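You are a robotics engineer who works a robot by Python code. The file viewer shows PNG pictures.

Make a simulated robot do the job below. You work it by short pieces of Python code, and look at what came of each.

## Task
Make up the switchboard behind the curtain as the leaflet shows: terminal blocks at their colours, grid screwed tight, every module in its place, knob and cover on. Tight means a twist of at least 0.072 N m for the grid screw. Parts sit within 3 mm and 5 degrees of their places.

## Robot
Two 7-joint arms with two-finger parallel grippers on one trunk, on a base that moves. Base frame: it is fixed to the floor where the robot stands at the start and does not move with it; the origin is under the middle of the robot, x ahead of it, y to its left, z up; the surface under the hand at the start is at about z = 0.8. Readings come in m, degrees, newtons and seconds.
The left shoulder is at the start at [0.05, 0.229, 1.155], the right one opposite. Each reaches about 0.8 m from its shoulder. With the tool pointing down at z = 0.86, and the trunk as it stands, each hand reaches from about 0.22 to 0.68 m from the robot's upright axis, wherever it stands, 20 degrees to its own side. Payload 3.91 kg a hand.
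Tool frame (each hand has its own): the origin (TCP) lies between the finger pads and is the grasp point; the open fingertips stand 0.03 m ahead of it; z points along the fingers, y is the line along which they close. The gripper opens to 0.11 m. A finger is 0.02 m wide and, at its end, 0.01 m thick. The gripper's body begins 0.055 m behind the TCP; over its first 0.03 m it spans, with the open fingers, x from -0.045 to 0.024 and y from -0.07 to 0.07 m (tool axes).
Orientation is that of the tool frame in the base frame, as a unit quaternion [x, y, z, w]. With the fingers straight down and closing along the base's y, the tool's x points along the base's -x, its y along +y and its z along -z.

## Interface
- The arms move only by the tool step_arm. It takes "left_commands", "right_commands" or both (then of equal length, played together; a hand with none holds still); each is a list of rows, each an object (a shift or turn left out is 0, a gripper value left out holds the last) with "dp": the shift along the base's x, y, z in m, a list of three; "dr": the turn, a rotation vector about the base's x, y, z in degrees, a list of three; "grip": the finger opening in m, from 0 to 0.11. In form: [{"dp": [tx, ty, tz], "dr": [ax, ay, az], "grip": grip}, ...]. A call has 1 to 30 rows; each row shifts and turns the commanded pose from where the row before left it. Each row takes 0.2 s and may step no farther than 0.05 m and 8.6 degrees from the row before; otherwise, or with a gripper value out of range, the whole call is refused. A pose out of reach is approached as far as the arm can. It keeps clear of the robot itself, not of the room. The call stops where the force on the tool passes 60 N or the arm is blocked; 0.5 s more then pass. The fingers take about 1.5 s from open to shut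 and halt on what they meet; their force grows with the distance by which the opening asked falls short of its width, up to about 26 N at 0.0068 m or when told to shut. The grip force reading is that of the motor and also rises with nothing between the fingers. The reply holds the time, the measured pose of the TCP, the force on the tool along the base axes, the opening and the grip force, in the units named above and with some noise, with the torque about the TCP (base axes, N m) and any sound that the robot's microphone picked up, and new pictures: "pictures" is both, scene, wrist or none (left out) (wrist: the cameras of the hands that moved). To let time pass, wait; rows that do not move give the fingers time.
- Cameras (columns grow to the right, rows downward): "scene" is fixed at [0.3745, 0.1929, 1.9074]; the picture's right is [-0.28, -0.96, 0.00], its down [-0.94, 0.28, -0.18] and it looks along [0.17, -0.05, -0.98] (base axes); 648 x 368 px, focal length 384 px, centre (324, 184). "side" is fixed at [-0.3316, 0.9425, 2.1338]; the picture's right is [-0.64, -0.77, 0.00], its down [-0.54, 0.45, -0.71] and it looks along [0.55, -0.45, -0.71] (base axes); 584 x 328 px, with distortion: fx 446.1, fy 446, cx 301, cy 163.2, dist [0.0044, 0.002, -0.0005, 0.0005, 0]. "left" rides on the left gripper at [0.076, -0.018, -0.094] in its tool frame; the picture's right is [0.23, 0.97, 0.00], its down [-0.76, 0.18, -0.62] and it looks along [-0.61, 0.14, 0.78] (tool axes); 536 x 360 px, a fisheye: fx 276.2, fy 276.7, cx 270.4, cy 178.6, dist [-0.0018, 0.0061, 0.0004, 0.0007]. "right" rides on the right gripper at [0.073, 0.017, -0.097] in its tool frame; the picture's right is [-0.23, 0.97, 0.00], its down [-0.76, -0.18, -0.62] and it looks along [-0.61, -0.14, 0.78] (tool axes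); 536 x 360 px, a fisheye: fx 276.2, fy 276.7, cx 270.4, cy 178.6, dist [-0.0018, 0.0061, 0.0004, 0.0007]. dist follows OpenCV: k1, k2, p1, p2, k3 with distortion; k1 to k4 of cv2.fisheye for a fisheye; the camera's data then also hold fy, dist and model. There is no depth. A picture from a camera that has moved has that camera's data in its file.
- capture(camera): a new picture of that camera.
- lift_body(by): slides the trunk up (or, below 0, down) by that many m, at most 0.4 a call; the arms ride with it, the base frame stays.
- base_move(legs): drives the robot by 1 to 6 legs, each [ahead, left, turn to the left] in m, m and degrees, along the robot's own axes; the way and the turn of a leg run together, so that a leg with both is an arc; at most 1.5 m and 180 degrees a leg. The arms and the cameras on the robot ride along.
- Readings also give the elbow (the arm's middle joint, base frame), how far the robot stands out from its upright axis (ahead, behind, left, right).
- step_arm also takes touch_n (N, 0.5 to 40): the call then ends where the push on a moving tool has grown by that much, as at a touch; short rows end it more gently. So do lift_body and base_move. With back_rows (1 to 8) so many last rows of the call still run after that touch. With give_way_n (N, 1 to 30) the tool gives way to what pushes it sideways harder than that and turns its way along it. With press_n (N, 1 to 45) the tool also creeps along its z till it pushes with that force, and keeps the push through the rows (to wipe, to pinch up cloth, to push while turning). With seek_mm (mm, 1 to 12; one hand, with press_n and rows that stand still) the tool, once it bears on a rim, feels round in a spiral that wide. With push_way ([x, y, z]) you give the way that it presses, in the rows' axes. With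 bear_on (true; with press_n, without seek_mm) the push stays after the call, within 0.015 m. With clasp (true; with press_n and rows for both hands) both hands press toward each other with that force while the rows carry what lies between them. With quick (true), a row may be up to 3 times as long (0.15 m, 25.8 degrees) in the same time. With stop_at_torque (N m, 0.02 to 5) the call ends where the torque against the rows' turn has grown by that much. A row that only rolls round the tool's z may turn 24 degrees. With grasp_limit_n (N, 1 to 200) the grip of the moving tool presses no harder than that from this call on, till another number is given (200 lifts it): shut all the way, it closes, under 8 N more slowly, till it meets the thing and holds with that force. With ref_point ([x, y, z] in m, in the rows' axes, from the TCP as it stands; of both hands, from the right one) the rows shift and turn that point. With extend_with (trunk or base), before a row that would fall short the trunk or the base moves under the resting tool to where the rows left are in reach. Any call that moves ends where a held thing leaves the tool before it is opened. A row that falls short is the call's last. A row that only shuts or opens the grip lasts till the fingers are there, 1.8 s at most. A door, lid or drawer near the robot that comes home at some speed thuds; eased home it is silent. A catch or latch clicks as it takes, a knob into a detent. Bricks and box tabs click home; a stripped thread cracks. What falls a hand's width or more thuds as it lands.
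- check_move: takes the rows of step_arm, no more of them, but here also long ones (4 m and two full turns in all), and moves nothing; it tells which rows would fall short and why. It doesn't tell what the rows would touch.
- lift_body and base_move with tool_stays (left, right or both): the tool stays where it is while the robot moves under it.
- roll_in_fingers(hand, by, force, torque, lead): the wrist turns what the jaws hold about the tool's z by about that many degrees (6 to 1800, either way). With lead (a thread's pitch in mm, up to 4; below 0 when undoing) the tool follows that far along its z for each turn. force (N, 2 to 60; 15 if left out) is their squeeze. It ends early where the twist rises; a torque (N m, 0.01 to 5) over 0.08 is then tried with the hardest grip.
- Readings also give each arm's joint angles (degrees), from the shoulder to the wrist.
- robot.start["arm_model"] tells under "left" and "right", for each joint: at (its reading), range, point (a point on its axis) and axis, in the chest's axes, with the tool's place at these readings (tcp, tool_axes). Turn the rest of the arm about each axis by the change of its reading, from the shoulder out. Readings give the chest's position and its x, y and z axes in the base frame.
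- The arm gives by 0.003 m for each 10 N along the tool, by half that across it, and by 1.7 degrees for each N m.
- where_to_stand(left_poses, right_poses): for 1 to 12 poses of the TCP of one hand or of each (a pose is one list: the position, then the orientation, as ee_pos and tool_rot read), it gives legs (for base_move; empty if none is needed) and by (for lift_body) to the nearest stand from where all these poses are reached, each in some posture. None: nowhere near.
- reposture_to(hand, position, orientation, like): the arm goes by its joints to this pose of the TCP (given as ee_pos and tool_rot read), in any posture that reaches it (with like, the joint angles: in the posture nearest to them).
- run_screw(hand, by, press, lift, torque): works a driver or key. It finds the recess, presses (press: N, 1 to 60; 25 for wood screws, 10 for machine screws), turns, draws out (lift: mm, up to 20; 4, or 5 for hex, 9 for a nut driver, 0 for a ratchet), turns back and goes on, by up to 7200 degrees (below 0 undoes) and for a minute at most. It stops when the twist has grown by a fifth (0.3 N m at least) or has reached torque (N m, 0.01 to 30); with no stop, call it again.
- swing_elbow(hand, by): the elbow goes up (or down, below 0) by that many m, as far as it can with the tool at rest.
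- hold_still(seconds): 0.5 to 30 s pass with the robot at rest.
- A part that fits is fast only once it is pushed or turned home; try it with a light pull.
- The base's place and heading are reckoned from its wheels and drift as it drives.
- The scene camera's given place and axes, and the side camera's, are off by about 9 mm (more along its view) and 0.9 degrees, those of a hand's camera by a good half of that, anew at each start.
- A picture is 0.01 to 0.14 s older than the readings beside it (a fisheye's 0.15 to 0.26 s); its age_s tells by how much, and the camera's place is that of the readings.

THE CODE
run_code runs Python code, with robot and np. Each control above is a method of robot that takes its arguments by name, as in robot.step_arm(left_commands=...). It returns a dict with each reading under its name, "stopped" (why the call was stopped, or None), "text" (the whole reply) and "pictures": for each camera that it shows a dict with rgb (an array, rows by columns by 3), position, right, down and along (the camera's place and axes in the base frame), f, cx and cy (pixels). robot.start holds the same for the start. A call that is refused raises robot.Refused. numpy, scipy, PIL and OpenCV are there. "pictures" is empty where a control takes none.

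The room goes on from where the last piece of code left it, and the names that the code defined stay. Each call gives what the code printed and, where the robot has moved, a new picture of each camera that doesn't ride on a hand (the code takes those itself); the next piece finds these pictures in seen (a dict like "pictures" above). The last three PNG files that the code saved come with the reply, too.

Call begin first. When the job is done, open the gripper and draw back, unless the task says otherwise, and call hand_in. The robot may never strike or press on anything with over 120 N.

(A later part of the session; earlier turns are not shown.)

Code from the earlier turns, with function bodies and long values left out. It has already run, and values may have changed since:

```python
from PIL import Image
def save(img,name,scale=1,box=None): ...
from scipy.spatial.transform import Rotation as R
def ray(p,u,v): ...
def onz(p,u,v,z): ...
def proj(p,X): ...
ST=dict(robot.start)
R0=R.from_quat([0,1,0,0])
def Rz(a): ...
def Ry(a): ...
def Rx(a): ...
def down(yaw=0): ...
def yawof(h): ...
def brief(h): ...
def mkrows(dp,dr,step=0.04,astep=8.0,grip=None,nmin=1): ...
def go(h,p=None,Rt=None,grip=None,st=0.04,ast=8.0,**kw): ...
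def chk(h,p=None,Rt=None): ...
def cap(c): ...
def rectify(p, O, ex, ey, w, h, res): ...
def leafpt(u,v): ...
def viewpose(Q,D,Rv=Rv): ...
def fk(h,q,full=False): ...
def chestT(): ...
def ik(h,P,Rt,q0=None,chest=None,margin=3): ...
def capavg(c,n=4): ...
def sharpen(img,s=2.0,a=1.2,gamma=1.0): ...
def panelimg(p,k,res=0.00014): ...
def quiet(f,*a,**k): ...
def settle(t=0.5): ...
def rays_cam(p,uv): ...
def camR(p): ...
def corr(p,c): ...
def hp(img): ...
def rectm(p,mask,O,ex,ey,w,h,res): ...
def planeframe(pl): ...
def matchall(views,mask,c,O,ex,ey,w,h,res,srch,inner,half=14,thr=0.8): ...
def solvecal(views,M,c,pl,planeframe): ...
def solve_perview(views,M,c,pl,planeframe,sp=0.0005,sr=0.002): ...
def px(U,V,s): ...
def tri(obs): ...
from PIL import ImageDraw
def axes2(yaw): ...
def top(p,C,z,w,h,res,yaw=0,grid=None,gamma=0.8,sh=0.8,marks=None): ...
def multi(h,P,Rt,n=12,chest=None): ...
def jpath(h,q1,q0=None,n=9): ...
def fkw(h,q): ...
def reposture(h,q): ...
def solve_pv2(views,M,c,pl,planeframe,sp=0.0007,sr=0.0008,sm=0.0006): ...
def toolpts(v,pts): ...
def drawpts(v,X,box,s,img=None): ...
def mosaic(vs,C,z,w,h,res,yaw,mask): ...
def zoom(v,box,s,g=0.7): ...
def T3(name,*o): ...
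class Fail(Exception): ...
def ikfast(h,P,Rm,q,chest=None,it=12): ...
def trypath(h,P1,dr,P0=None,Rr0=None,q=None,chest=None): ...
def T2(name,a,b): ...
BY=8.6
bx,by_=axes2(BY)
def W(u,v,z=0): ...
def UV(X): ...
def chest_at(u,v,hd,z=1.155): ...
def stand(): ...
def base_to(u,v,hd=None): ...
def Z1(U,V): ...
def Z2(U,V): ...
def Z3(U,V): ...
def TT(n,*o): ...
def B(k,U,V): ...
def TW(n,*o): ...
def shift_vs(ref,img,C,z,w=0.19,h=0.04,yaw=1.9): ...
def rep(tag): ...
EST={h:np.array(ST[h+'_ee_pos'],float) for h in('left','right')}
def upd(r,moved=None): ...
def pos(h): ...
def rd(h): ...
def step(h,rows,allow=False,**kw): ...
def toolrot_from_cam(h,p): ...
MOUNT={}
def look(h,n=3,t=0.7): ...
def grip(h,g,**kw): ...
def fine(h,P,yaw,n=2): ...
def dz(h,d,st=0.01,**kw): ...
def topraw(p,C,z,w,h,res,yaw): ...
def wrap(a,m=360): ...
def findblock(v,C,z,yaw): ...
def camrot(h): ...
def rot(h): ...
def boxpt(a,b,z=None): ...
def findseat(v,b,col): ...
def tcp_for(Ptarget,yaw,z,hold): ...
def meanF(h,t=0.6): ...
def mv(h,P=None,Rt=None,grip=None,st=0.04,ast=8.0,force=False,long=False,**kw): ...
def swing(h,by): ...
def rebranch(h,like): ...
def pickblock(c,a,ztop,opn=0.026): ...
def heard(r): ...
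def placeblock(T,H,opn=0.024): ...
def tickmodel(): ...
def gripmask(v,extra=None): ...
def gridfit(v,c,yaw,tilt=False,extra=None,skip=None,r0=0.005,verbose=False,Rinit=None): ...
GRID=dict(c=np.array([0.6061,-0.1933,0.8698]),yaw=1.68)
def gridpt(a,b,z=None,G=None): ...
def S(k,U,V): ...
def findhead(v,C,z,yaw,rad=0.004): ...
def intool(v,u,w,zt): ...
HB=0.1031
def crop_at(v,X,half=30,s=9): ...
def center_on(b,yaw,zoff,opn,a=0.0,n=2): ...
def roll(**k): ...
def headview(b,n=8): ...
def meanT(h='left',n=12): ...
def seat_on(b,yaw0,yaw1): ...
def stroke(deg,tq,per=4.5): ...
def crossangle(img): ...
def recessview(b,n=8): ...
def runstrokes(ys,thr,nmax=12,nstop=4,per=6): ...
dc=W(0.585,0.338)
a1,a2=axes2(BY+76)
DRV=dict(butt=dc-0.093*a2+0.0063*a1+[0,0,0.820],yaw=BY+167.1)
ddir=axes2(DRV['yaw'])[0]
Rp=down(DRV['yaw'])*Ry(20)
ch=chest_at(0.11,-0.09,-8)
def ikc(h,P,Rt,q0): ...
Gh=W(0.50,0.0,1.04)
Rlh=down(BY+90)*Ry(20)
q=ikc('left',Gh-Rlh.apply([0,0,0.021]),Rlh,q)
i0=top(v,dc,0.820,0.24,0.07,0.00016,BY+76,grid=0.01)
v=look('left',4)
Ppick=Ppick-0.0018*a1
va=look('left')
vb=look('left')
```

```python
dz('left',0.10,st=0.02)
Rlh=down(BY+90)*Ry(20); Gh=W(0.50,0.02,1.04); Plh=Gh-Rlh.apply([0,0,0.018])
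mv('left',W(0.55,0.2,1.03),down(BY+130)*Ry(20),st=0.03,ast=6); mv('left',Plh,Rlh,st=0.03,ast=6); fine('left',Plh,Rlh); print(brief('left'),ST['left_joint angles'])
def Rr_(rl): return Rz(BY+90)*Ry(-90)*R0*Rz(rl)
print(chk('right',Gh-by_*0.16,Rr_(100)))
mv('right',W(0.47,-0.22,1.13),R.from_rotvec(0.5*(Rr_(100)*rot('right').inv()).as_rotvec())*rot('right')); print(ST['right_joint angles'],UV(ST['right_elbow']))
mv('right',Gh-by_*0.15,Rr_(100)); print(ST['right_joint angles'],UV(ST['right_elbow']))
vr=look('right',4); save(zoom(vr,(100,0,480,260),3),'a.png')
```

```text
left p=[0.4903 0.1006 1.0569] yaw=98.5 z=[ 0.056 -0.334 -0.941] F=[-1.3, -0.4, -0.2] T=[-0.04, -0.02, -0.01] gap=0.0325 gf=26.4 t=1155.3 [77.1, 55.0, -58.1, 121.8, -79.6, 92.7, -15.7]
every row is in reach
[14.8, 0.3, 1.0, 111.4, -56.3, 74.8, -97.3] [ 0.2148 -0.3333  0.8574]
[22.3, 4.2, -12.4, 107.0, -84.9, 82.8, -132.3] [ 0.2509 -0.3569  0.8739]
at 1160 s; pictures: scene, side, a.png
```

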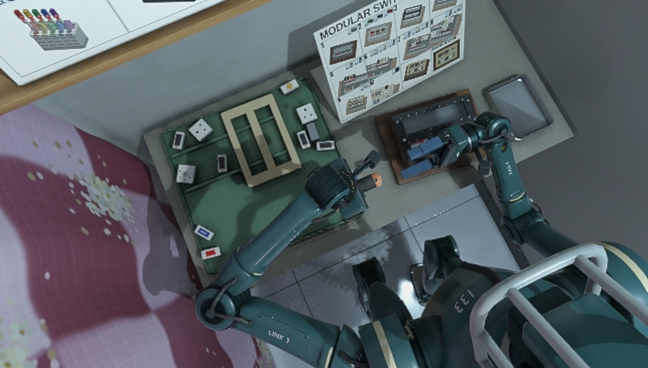

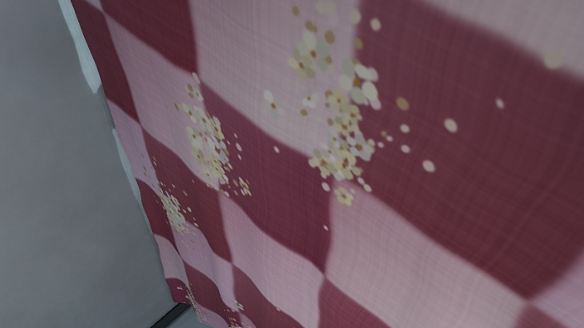

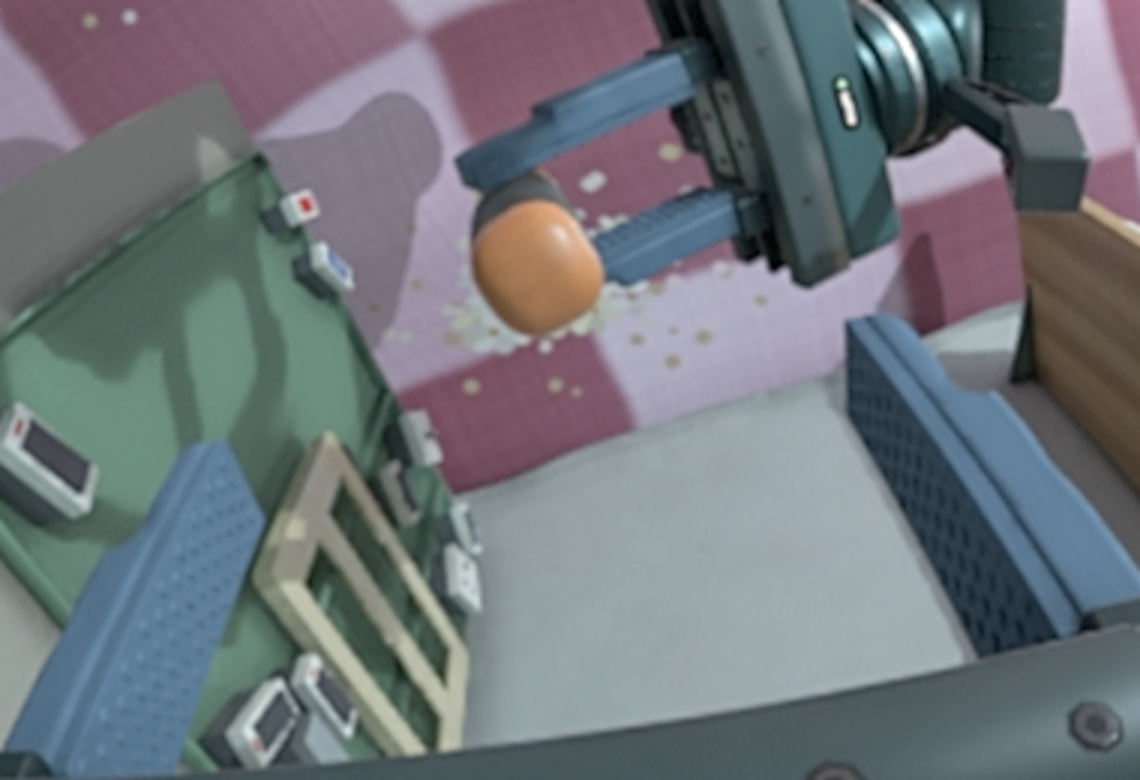

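```python
def onplane(p,u,w,P0,n):
    d=ray(p,u,w); t=((P0-p['position'])@n)/(d@n); return p['position']+t*d
nL=rot('left').apply([0,1,0])
print('butt',UV(onplane(vr,*(np.array(px(538,268,3))+[100,0]),pos('left'),nL)),'grip',UV(Gh))
mv('right',Gh-by_*0.10-bx*0.085,Rz(-12)*Rr_(90)); print(ST['right_joint angles'],UV(ST['right_elbow']))
vr=look('right',4)
O=Gh+by_*0.17+np.array([0,0,0.05]); im=rectify(vr,O,-by_,np.array([0,0,-1.]),0.26,0.1,0.0002)
im=Image.fromarray(sharpen(im,4,1,0.7)); d=ImageDraw.Draw(im,'RGBA')
for k in range(27): d.line([(k*50,0),(k*50,500)],fill=(255,255,0,50)); d.text((k*50+2,2),str(170-10*k),fill='yellow')
for k in range(11): d.line([(0,k*50),(1300,k*50)],fill=(255,255,0,50 if k!=5 else 150)); d.text((2,k*50+2),str(50-10*k),fill='yellow')
im.save('a.png')
```

```text
butt [ 0.4999 -0.026   1.0426] grip [0.5  0.02 1.04]
[3.6, 2.3, -21.6, 132.1, -106.6, 69.5, -131.9] [ 0.1572 -0.3292  0.8438]
at 1162 s; pictures: scene, side, a.png
```

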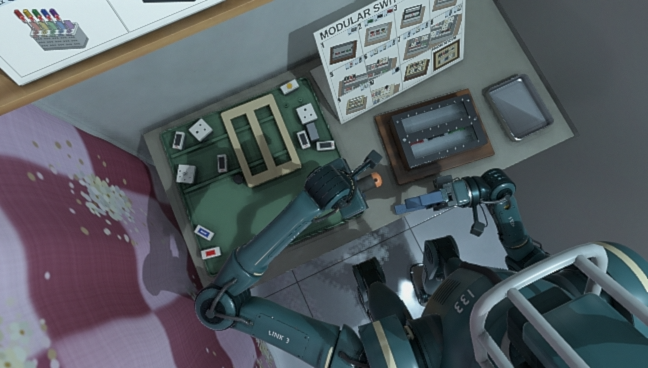

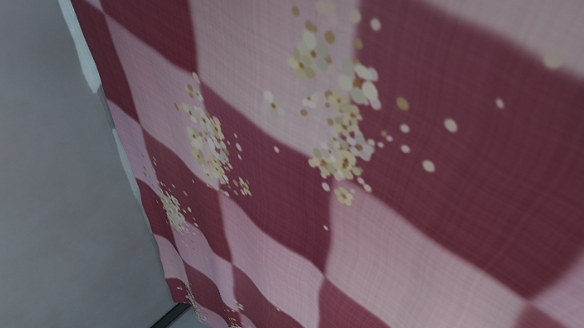

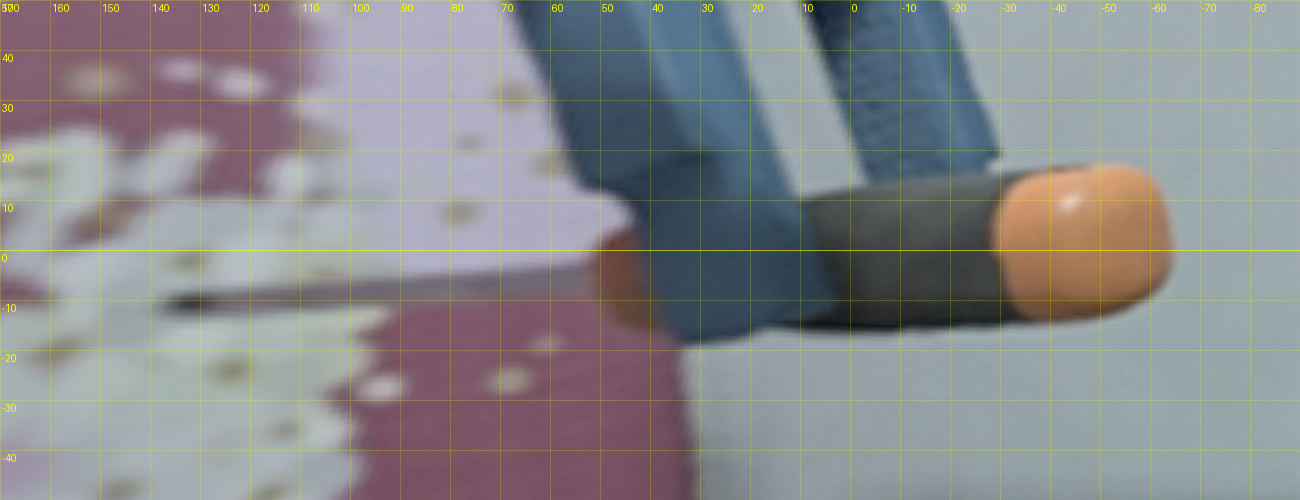

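```python
Rrh=R.from_rotvec(-bx*np.radians(3.85))*Rr_(90); zr=Rrh.apply([0,0,1]); print(UV(zr))
Prh=Gh-by_*0.032+np.array([0,0,0.0002])
mv('right',Prh-zr*0.085,Rrh,grip=0.056); fine('right',Prh-zr*0.075,Rrh); print(ST['right_joint angles'],UV(ST['right_elbow']))
vl=look('left'); vr=look('right')
save(np.hstack([zoom(vl,(170,0,370,220),3),zoom(vr,(170,0,370,220),3)]),'a.png')
r=mv('right',Prh,Rrh,st=0.008,touch_n=3,allow=True); print(brief('right'),brief('left'))
vl=look('left'); vr=look('right')
save(np.hstack([zoom(vl,(170,0,370,220),3),zoom(vr,(170,0,370,220),3)]),'b.png')
```

```text
[ 0.      0.9977 -0.0671]
[25.3, 1.8, -18.9, 107.0, -91.5, 79.5, -138.1] [ 0.268  -0.346   0.8805]
right p=[0.4965 0.0631 1.0405] yaw=12.0 z=[-0.156  0.985 -0.069] F=[0.3, 0.1, 0.2] T=[-0.04, 0.0, 0.0] gap=0.0563 gf=0.1 t=1169.0 left p=[0.4901 0.1005 1.0568] yaw=98.5 z=[ 0.056 -0.334 -0.941] F=[0.5, 0.4, -2.3] T=[-0.01, -0.01, 0.02] gap=0.0325 gf=26.0 t=1169.0
at 1170 s; pictures: scene, side, a.png, b.png
```

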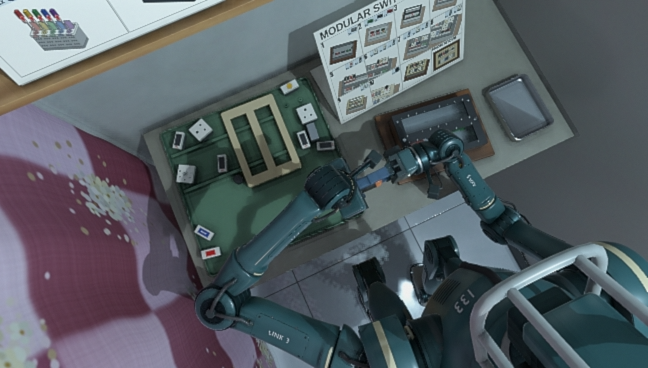

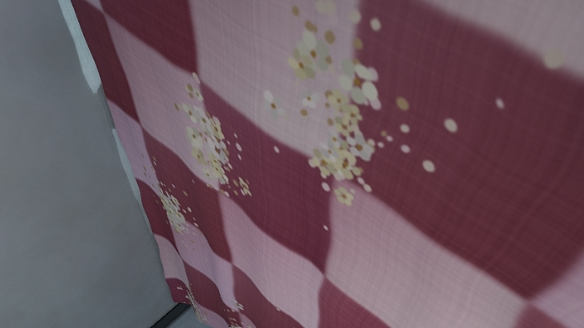

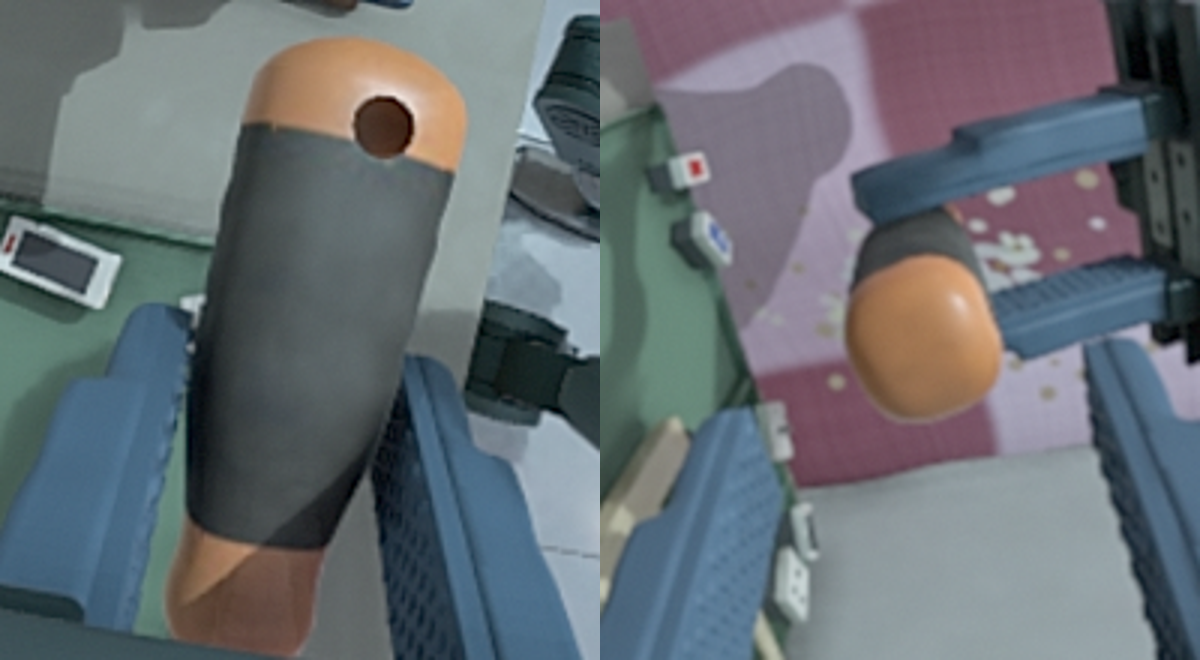

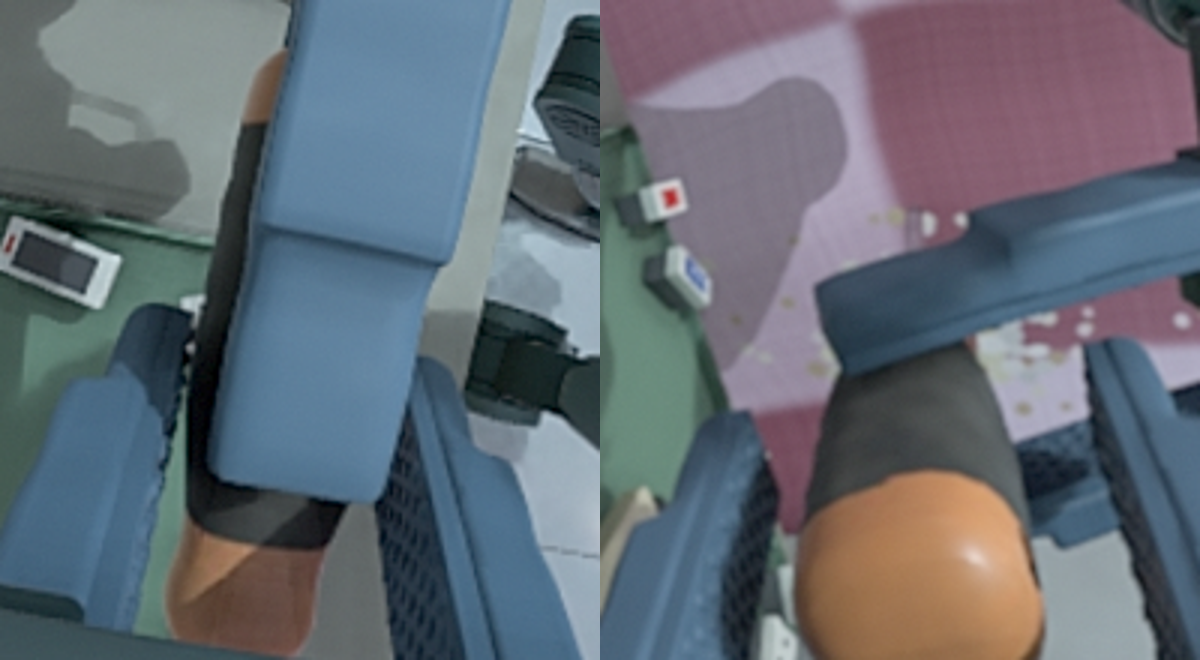

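```python
n_=np.cross(zr,bx); n_=n_*np.sign(n_[2])
pts=[UV(onplane(vl,*(np.array(px(U,V,3))+[170,0]),Prh+n_*h_,n_)) for U,V,h_ in((212,462,0.0375),(383,492,0.0375),(262,222,0.044),(452,258,0.044))]
print(pts,UV(pos('left')))
off=np.mean([p_[0] for p_ in pts])-UV(pos('left'))[0]; print('lateral offset',off)
if abs(off)>0.0008: step('right',[{'dp':[float(x) for x in -off*bx]}])
grip('right',0.0); print(brief('right'),brief('left'))
HAND=dict(l=(pos('left'),rot('left')),r=(pos('right'),rot('right')))
if 0.028<ST['right_finger_gap']<0.036 and ST['right_gripper_force']>20:
    grip('left',0.06); print(brief('right'))
    zl=rot('left').apply([0,0,1]); mv('left',pos('left')-zl*0.07,st=0.01,touch_n=4); print(brief('right'))
    vl=look('left'); vr=look('right')
    save(np.hstack([zoom(vl,(170,0,370,220),3),zoom(vr,(170,0,370,220),3)]),'b.png')
```

```text
[array([0.5101, 0.0204, 1.0756]), array([0.4896, 0.0203, 1.0756]), array([ 0.5099, -0.0071,  1.084 ]), array([ 0.4901, -0.0078,  1.084 ])] [0.4996 0.0261 1.0568]
lateral offset 0.0003348183804992022
right p=[0.497  0.0634 1.041 ] yaw=11.6 z=[-0.156  0.985 -0.07 ] F=[0.8, 0.6, 0.0] T=[-0.03, 0.03, 0.0] gap=0.0293 gf=26.4 t=1171.1 left p=[0.49   0.1005 1.0569] yaw=98.5 z=[ 0.057 -0.334 -0.941] F=[0.3, 0.4, 0.6] T=[-0.01, -0.01, 0.04] gap=0.0325 gf=26.0 t=1171.1
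right p=[0.497  0.0634 1.041 ] yaw=11.9 z=[-0.156  0.985 -0.071] F=[0.0, -0.1, 0.4] T=[-0.08, -0.03, 0.01] gap=0.0292 gf=26.0 t=1171.9
right p=[0.497  0.0634 1.041 ] yaw=11.8 z=[-0.156  0.985 -0.071] F=[-0.5, -0.4, -0.5] T=[-0.06, -0.01, 0.03] gap=0.0292 gf=25.7 t=1175.2
at 1177 s; pictures: scene, side, b.png
```

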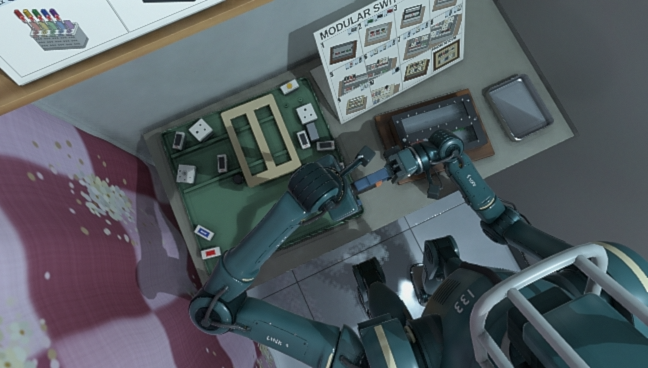

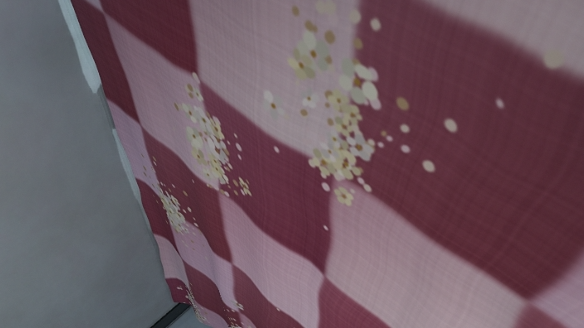

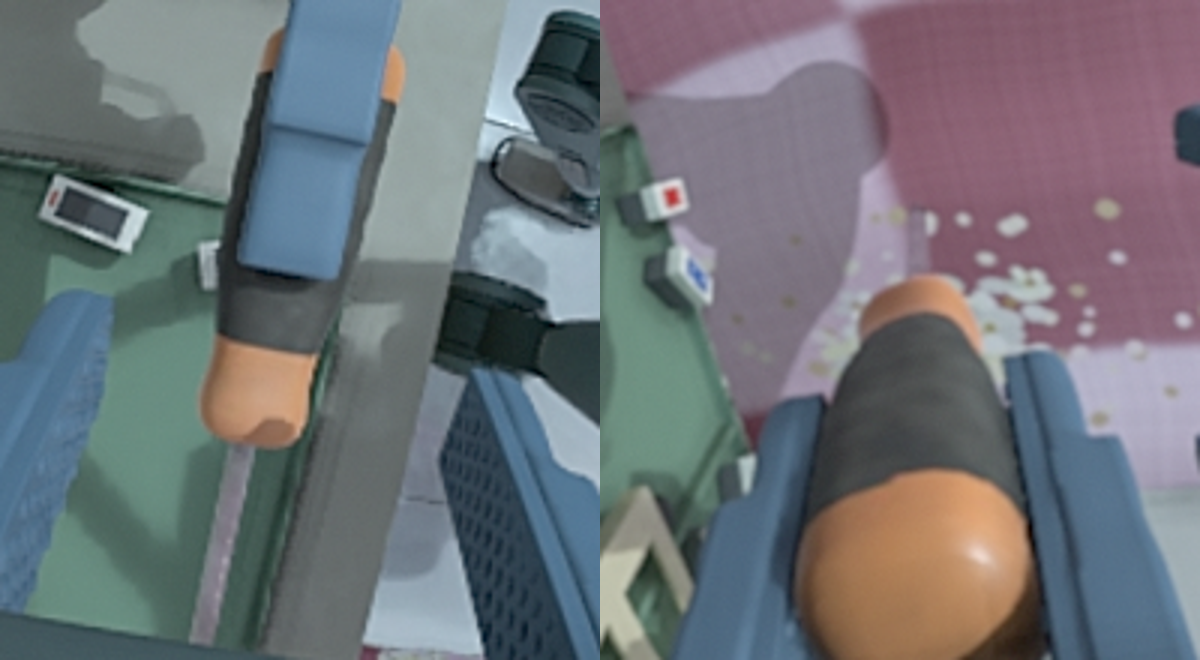

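```python
mv('left',W(0.52,0.22,1.14),down(BY+110),grip=0.11); print(ST['left_joint angles'],UV(ST['left_elbow']))
mv('right',W(0.50,-0.12,1.11),R.from_rotvec(-bx*np.radians(25))*Rr_(90),st=0.03,ast=6); print(ST['right_joint angles'],UV(ST['right_elbow']))
mv('right',W(0.53,-0.17,1.11),R.from_rotvec(-bx*np.radians(55))*Rr_(90),st=0.03,ast=6); print(ST['right_joint angles'],UV(ST['right_elbow']))
mv('right',gridpt(0,HB,1.09),down(BY),st=0.03,ast=6); print(ST['right_joint angles'],UV(ST['right_elbow']))
vr=look('right',4); save(zoom(vr,(100,0,480,220),3),'a.png'); print(brief('right'))
```

```text
[110.3, 71.7, -80.0, 107.0, -74.1, 115.8, -22.7] [0.3277 0.4045 1.1938]
[45.1, 6.5, -19.9, 109.7, -94.7, 94.9, -117.3] [ 0.3464 -0.3791  0.9455]
[69.7, 20.5, -40.2, 98.8, -87.9, 102.1, -115.4] [ 0.3848 -0.4533  1.0647]
[98.7, 13.4, -78.7, 77.5, -84.8, 104.7, -121.8] [ 0.4089 -0.4135  1.2018]
right p=[ 0.6038 -0.0884  1.0903] yaw=8.5 z=[ 0.004 -0.002 -1.   ] F=[0.1, -0.3, -0.4] T=[-0.01, -0.03, 0.0] gap=0.0292 gf=25.8 t=1183.9
at 1184 s; pictures: scene, side, a.png
```

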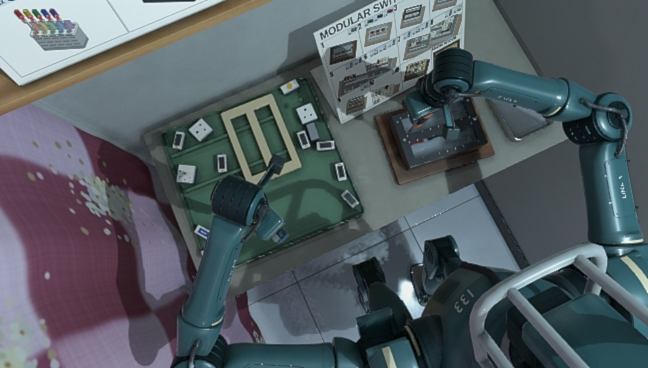

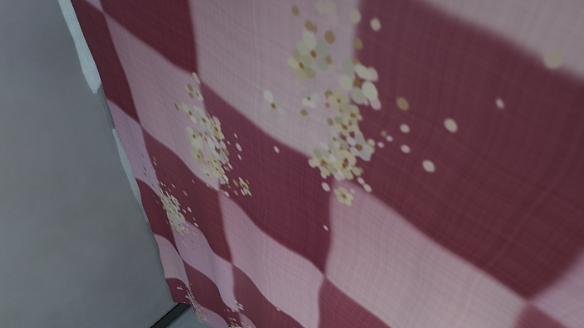

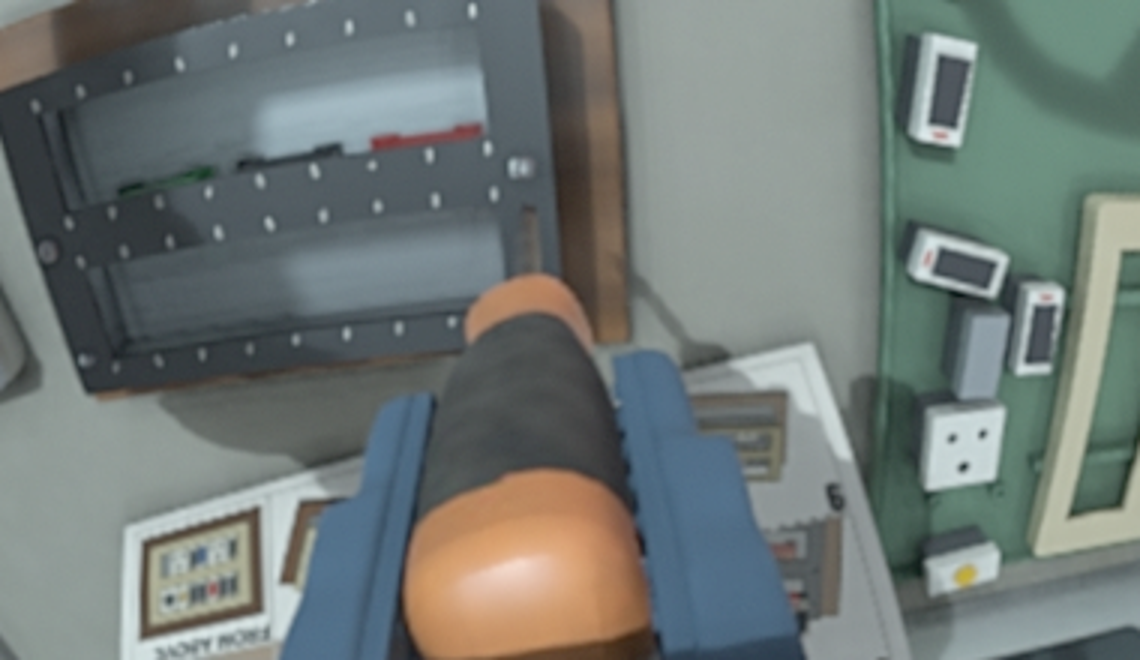

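```python
g=gridfit(vr,GRID['c'],GRID['yaw'],r0=0.008); print(g)
GRID=dict(c=g['c'].copy(),yaw=g['yaw']); GRID['c'][2]=0.870
def viewL(Q,yawb,D=0.23,tilt=32):
    Rv=Rz(BY+yawb)*Ry(-tilt)*R0; dv=np.array([-0.0767,0.0183,0.135]); dv/=np.linalg.norm(dv)
    return Q-Rv.apply(dv*D+MOUNT['left'][1]),Rv
Q=gridpt(0,HB,0.885); P,Rv=viewL(Q,-50); print(UV(P))
mv('left',W(0.48,0.12,1.05),down(BY+40)); print(ST['left_joint angles'])
mv('left',P+np.array([0,0,0.04])+by_*0.06,Rv); mv('left',P,Rv); print(ST['left_joint angles'],UV(ST['left_elbow']))
mv('right',gridpt(0,HB,1.062),down(BY-30),st=0.02)
vl=look('left',6); vr=look('right',6)
a_,o1=crop_at(vl,Q,50,6); b_,o2=crop_at(vr,Q,50,6); save(np.hstack([a_,b_]),'a.png'); print(o1,o2)
gl=gridfit(vl,GRID['c'],GRID['yaw']); gr=gridfit(vr,GRID['c'],GRID['yaw']); print(gl,gr,brief('right'))
```

```text
{'c': array([ 0.6071, -0.1928,  0.8698]), 'yaw': np.float64(1.1463976819410917), 'tilt': array([0., 0.]), 'n': 33, 'rms': 0.2739397048053298}
[ 0.5228 -0.1187  0.9548]
[99.8, 65.7, -82.8, 126.2, -76.9, 100.6, -70.2]
[85.0, 34.4, -92.2, 121.6, -120.4, 66.1, -129.1] [0.4662 0.2564 1.1306]
(217, 74) (227, 17)
{'c': array([ 0.6063, -0.1918,  0.8683]), 'yaw': np.float64(0.8277093726568981), 'tilt': array([0., 0.]), 'n': 24, 'rms': 0.16503357210341005} {'c': array([ 0.606 , -0.1929,  0.869 ]), 'yaw': np.float64(1.1062048877201338), 'tilt': array([0., 0.]), 'n': 27, 'rms': 0.2115084248792224} right p=[ 0.6036 -0.09    1.0614] yaw=-21.1 z=[-0.006 -0.002 -1.   ] F=[-0.8, -0.5, -0.4] T=[-0.01, -0.02, 0.01] gap=0.0292 gf=25.7 t=1192.4
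at 1192 s; pictures: scene, side, a.png
```

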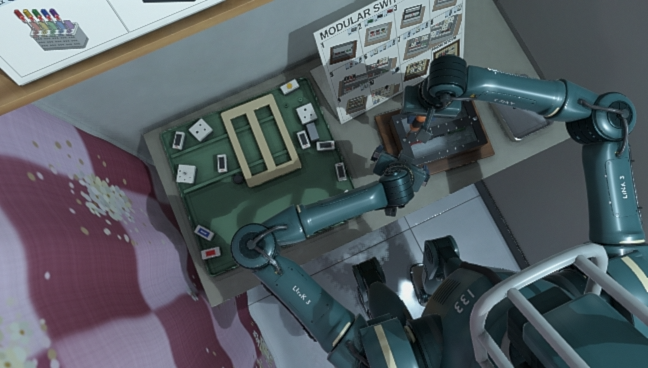

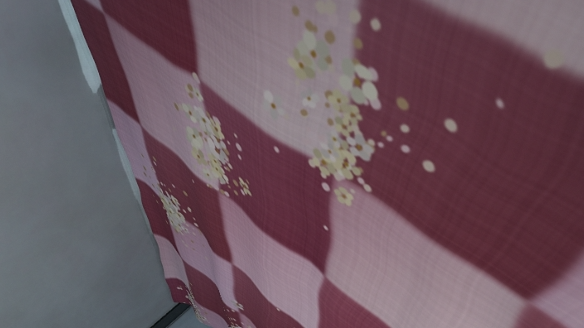

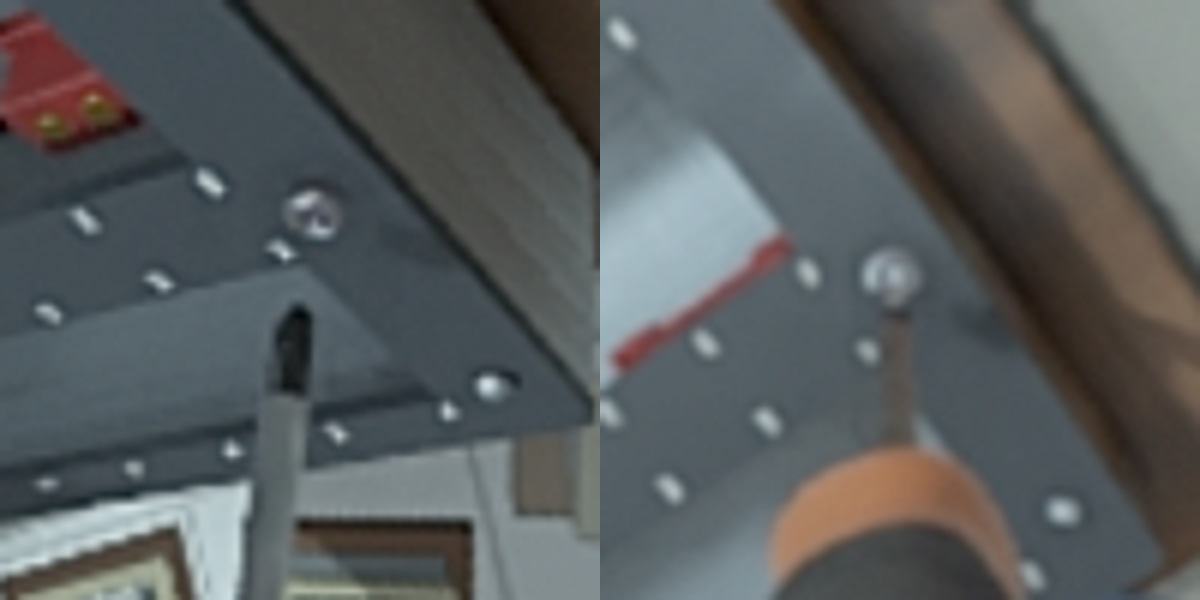

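```python
def aligned(v,g,b):
    q=dict(v); q['position']=v['position']+gridpt(0,b)-gridpt(0,b,G=g); return q
al,ar=aligned(vl,gl,HB),aligned(vr,gr,HB)
tip,e1=tri([(al,np.array(px(299,305,6))+o1),(ar,np.array(px(295,305,6))+o2)]); head,e2=tri([(al,np.array(px(314,219,6))+o1),(ar,np.array(px(291,277,6))+o2)])
print(tip,e1,head,e2,head-gridpt(0,HB))
tcpa=vr['tcp']+ar['position']-vr['position']; TIP=vr['rot'].inv().apply(tip-tcpa); print('tip in tool',TIP)
s1,e3=tri([(al,np.array(px(268,590,6))+o1),(ar,np.array(px(301,440,6))+o2)]); print(vr['rot'].inv().apply(s1-tcpa),e3)
```

```text
[ 0.6052 -0.0912  0.8873] [0.28 0.28] [ 0.604  -0.0906  0.874 ] [0.28 0.28] [-0.001  -0.0008  0.004 ]
tip in tool [-0.0018 -0.0003  0.1751]
[-0.0121 -0.002   0.1377] [0.34 0.34]
at 1192 s; pictures: none, as the robot has not moved
```

```python
d_=head+[0,0,0.005]-tip; step('right',mkrows(d_,[0,0,0],0.003),touch_n=3)
vl=look('left',6); vr=look('right',6)
gl=gridfit(vl,GRID['c'],GRID['yaw']); gr=gridfit(vr,GRID['c'],GRID['yaw']); al,ar=aligned(vl,gl,HB),aligned(vr,gr,HB)
def marked(v,X,half=25,s=12):
    im,o=crop_at(v,X,half,s); im=Image.fromarray(im); d=ImageDraw.Draw(im)
    for z in(0,0.005,0.01,0.02):
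        u,w=(proj(v,X+[0,0,z])-o+.5)*s; d.ellipse([u-3,w-3,u+3,w+3],fill=(255,255,0))
    return np.array(im)
save(np.hstack([marked(al,head),marked(ar,head)]),'a.png')
```

```text
at 1195 s; pictures: scene, side, a.png
```

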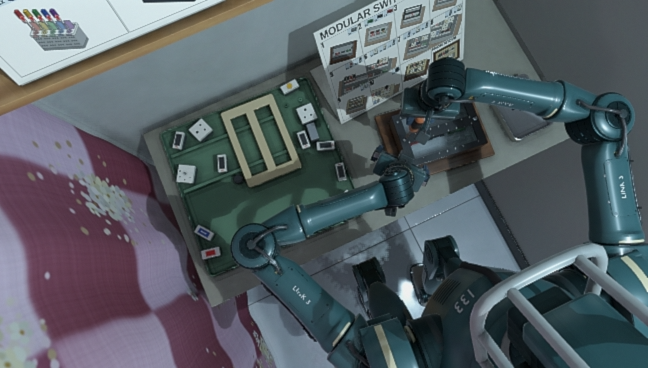

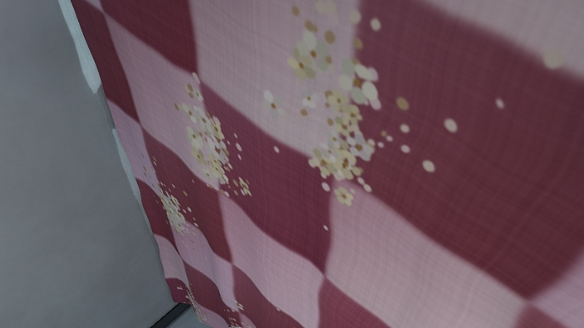

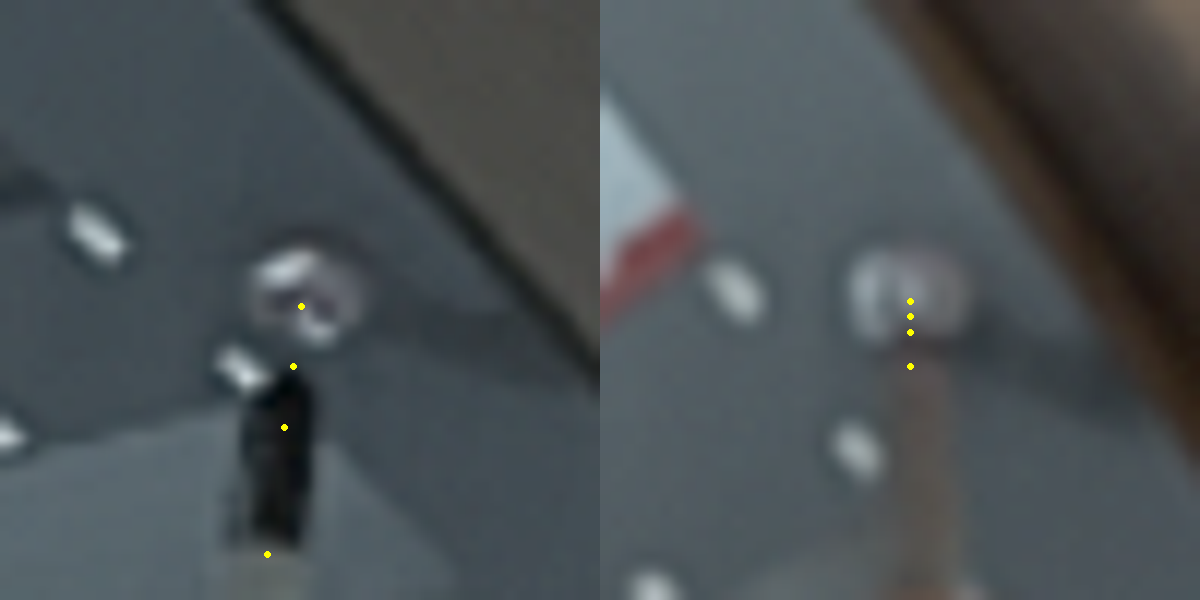

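```python
PLv=pos('left'); mv('left',PLv+by_*0.08-bx*0.01+np.array([0,0,0.01]))
def runscrew(**k):
    r=upd(robot.run_screw(hand='right',**k)); EST['right']=rd('right')
    for l in r['text'].split('\n'):
        if l.split(':')[0] not in robot.start and l.strip(): print('  >>',l)
    print(brief('right'),ST['right_joint angles']); return r
r=runscrew(by=180,press=10,lift=4,torque=0.11)
vl=look('left',4); vr=look('right',4)
save(np.hstack([marked(vl,head),marked(vr,head)]),'a.png')
```

```text
>> turned: 0.0
right p=[ 0.6037 -0.0931  1.0459] yaw=-110.1 z=[ 0.01   0.026 -1.   ] F=[0.8, -0.1, 0.3] T=[-0.01, -0.05, -0.01] gap=0.0292 gf=26.3 t=1216.7 [98.8, 16.6, -87.0, 81.7, -82.5, 94.9, -3.3]
at 1218 s; pictures: scene, side, a.png
```

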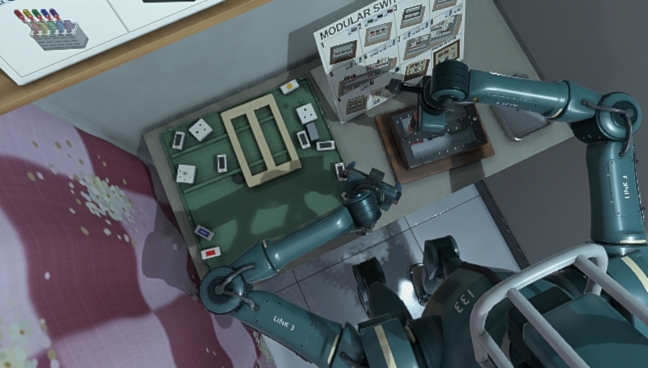

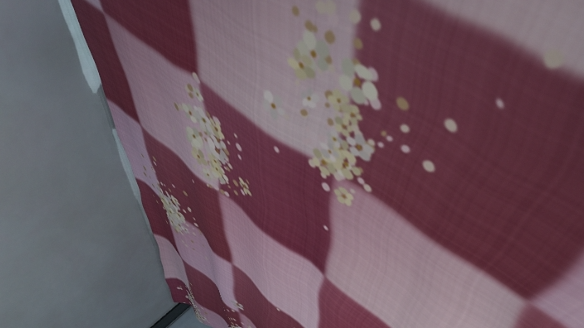

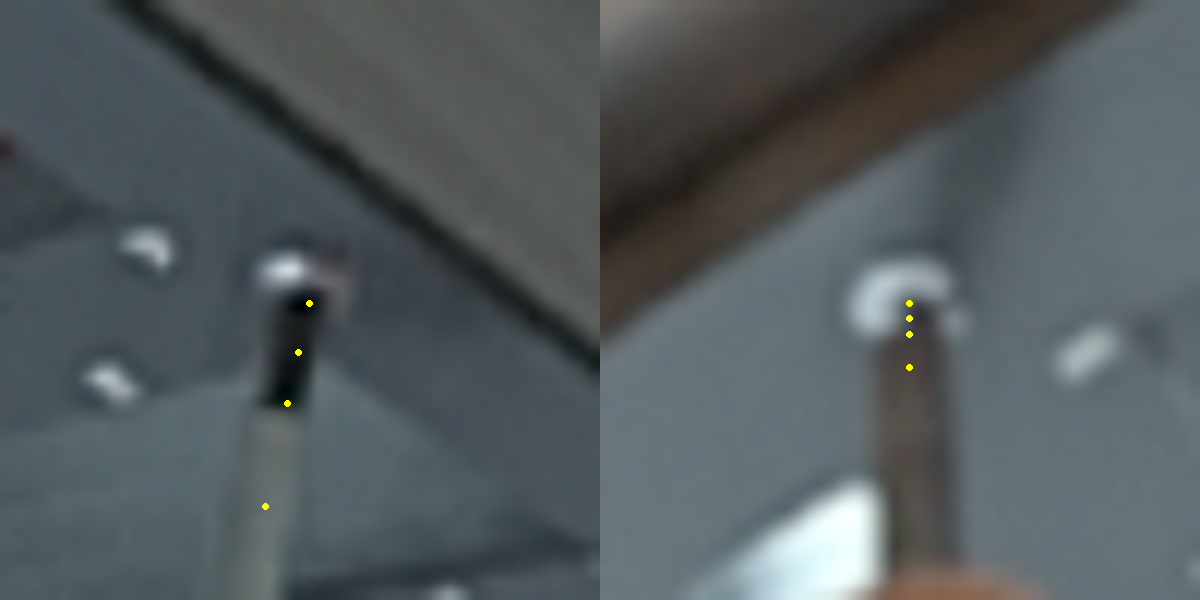

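```python
print([l for l in r['text'].split('\n') if not l.startswith(('left_','right_j','right_el','chest','trunk','robot','stands'))], {k:v for k,v in r.items() if k not in robot.start})
print('rest',meanT('right',12))
```

```text
['time_s: 1216.7', 'right_ee_pos: [0.6037, -0.0931, 1.0459]', 'right_tool_rot: [0.819, 0.573, 0.013, -0.007]', 'right_contact_force: [0.8, -0.1, 0.3]', 'right_wrist_torque: [-0.01, -0.05, -0.01]', 'right_finger_gap: 0.0292', 'right_gripper_force: 26.3', 'turned: 0.0', 'stopped: the twist has grown'] {'turned': 0.0}
rest (array([ 0.0042, -0.0008,  0.0058]), array([-0.0233,  0.0225, -0.04  ]))
at 1224 s; pictures: scene, side
```

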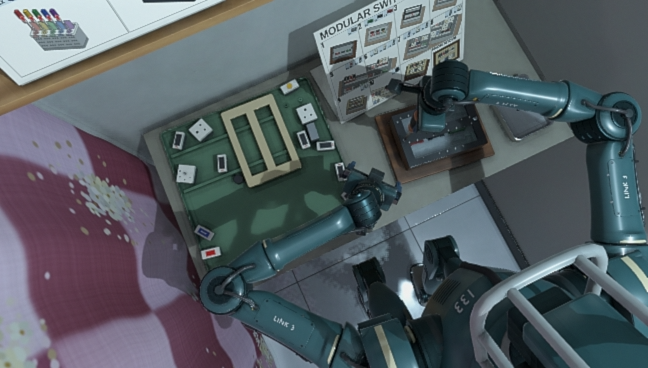

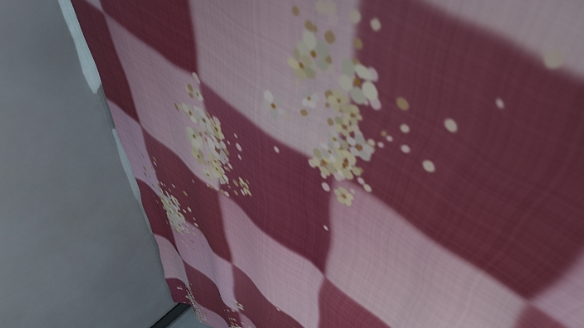

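```python
def twist(n=10):
    T_,F_=meanT('right',n); ax_=rot('right').apply(TIP/np.linalg.norm(TIP)); return -T_@ax_,F_
def turnstep(deg,press=10):
    ax_=rot('right').apply(TIP/np.linalg.norm(TIP)); n=max(2,int(np.ceil(abs(deg)/1.0)))
    r=robot.step_arm(right_commands=[{'dr':[float(x) for x in ax_*deg/n]}]*n+[{}],press_n=press,bear_on=True); upd(r); EST['right']=rd('right')
    ex=[l for l in r['text'].split('\n') if l.startswith(('heard','stopped'))]
    return ex,-np.array(r['right_wrist_torque'])@ax_
r=robot.step_arm(right_commands=[{}]*6,press_n=10,bear_on=True); upd(r); EST['right']=rd('right'); print(brief('right'),twist())
y0=yawof('right')
for i in range(10):
    ex,t1=turnstep(2); tw,F_=twist(8); print(round(wrap(y0-yawof('right')),1),'at end',round(t1,3),'mean',round(tw,3),np.round(F_,1),round(rd('right')[2],4),ex)
    if tw>0.092 or ex: break
```

```text
right p=[ 0.6033 -0.0931  1.0459] yaw=-110.0 z=[ 0.012  0.026 -1.   ] F=[-0.9, -0.8, 9.6] T=[-0.09, 0.06, 0.02] gap=0.0292 gf=26.1 t=1225.6 (np.float64(0.03781436794777998), array([-0.293, -0.564,  9.131]))
1.4 at end 0.179 mean 0.121 [-0.3 -0.7  9.2] 1.0459 []
at 1236 s; pictures: scene, side
```

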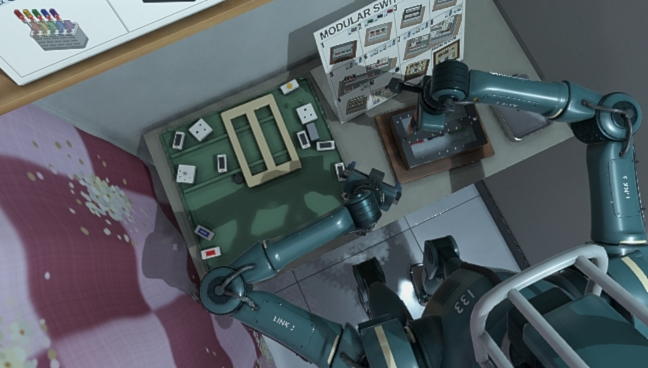

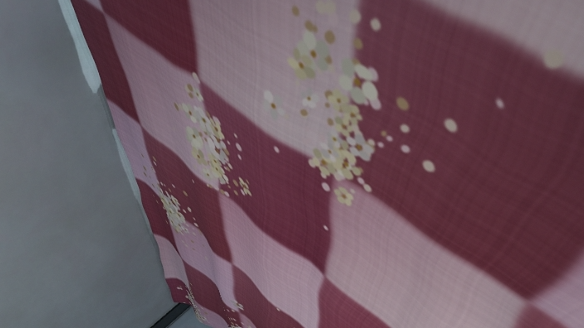

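```python
ax_=rot('right').apply([0,0,1])
step('right',[{'dr':[float(x) for x in -ax_*1.5]}]); print(twist(4))
r=step('right',mkrows(-ax_*0.02,[0,0,0],0.003),touch_n=6,allow=True); print(brief('right'))
dz('right',0.02)
Pr=gridpt(0,-HB,0.874+0.175+0.022)
mv('right',Pr+[0,0,0.012],down(BY-30)); fine('right',Pr,down(BY-30)); print(ST['right_joint angles'],UV(ST['right_elbow']))
Q=gridpt(0,-HB,0.885); P,Rv=viewL(Q,-65,0.25); print(UV(P))
mv('left',P+np.array([0,0,0.01]),Rv); print(ST['left_joint angles'],UV(ST['left_elbow']))
vl=look('left',6); vr=look('right',6)
gl=gridfit(vl,GRID['c'],GRID['yaw']); gr=gridfit(vr,GRID['c'],GRID['yaw']); print(gl,gr); al,ar=aligned(vl,gl,-HB),aligned(vr,gr,-HB)
a_,o1=crop_at(al,Q,40,8); b_,o2=crop_at(ar,Q,40,8); save(np.hstack([a_,b_]),'a.png'); print(o1,o2)
```

```text
(np.float64(0.01676638264491856), array([-0.375 , -0.5425,  9.435 ]))
right p=[ 0.6049 -0.0939  1.0618] yaw=-110.5 z=[ 0.01   0.028 -1.   ] F=[0.6, 0.2, -0.7] T=[-0.02, -0.01, 0.0] gap=0.0292 gf=26.2 t=1240.0
[97.0, 44.3, -80.3, 90.9, -84.8, 104.7, -110.3] [ 0.3222 -0.5541  1.1829]
[ 0.5043 -0.2943  0.9643]
[86.8, 4.3, -89.5, 95.5, -111.9, 64.8, -141.8] [0.4884 0.0964 1.135 ]
{'c': array([ 0.6069, -0.1939,  0.8701]), 'yaw': np.float64(1.0168921321416036), 'tilt': array([0., 0.]), 'n': 30, 'rms': 0.2261463242789692} {'c': array([ 0.6064, -0.1936,  0.8694]), 'yaw': np.float64(1.1451367191285517), 'tilt': array([0., 0.]), 'n': 18, 'rms': 0.17560289797034723}
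(227, 76) (234, 23)
at 1248 s; pictures: scene, side, a.png
```

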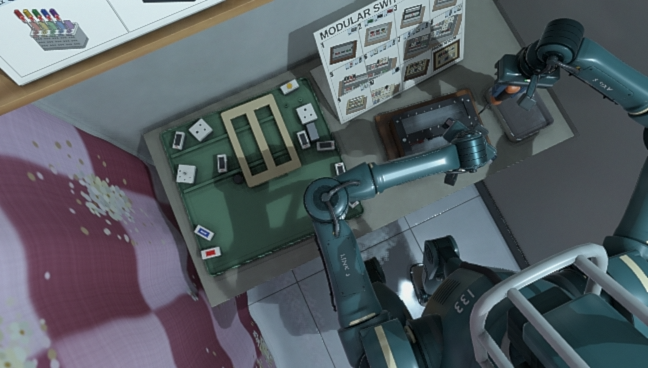

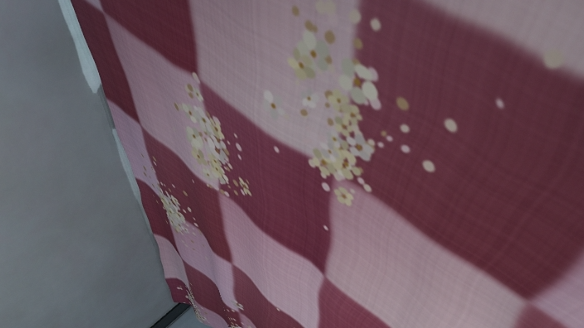

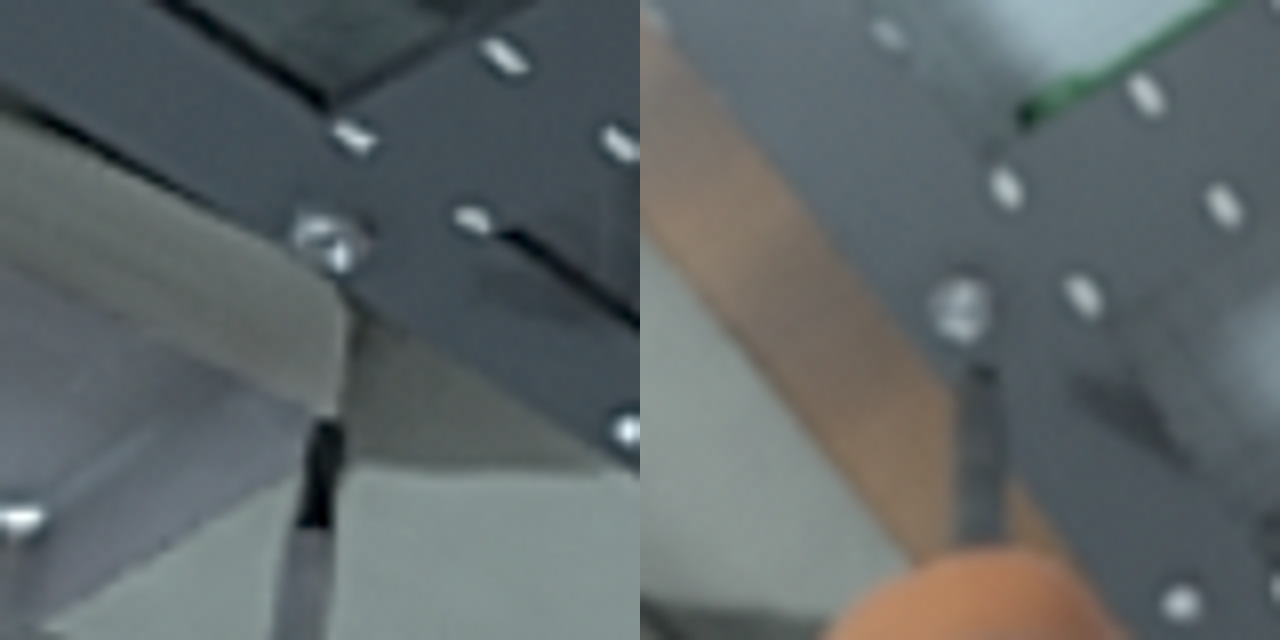

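```python
tip,e1=tri([(al,np.array(px(328,414,8))+o1),(ar,np.array(px(343,364,8))+o2)]); head,e2=tri([(al,np.array(px(327,248,8))+o1),(ar,np.array(px(320,313,8))+o2)])
print(tip,e1,head,e2,head-gridpt(0,-HB))
tcpa=vr['tcp']+ar['position']-vr['position']; TIP=vr['rot'].inv().apply(tip-tcpa); print('tip in tool',TIP)
d_=head+[0,0,0.005]-tip; step('right',mkrows(d_,[0,0,0],0.003),touch_n=3)
vl=look('left',6); vr=look('right',6)
gl=gridfit(vl,GRID['c'],GRID['yaw']); gr=gridfit(vr,GRID['c'],GRID['yaw']); al,ar=aligned(vl,gl,-HB),aligned(vr,gr,-HB)
save(np.hstack([marked(al,head),marked(ar,head)]),'a.png')
```

```text
[ 0.6127 -0.2959  0.8953] [0.46 0.46] [ 0.6105 -0.2977  0.8727] [0.32 0.32] [ 0.0013 -0.0019  0.0027]
tip in tool [-0.0028 -0.      0.1764]
at 1251 s; pictures: scene, side, a.png
```

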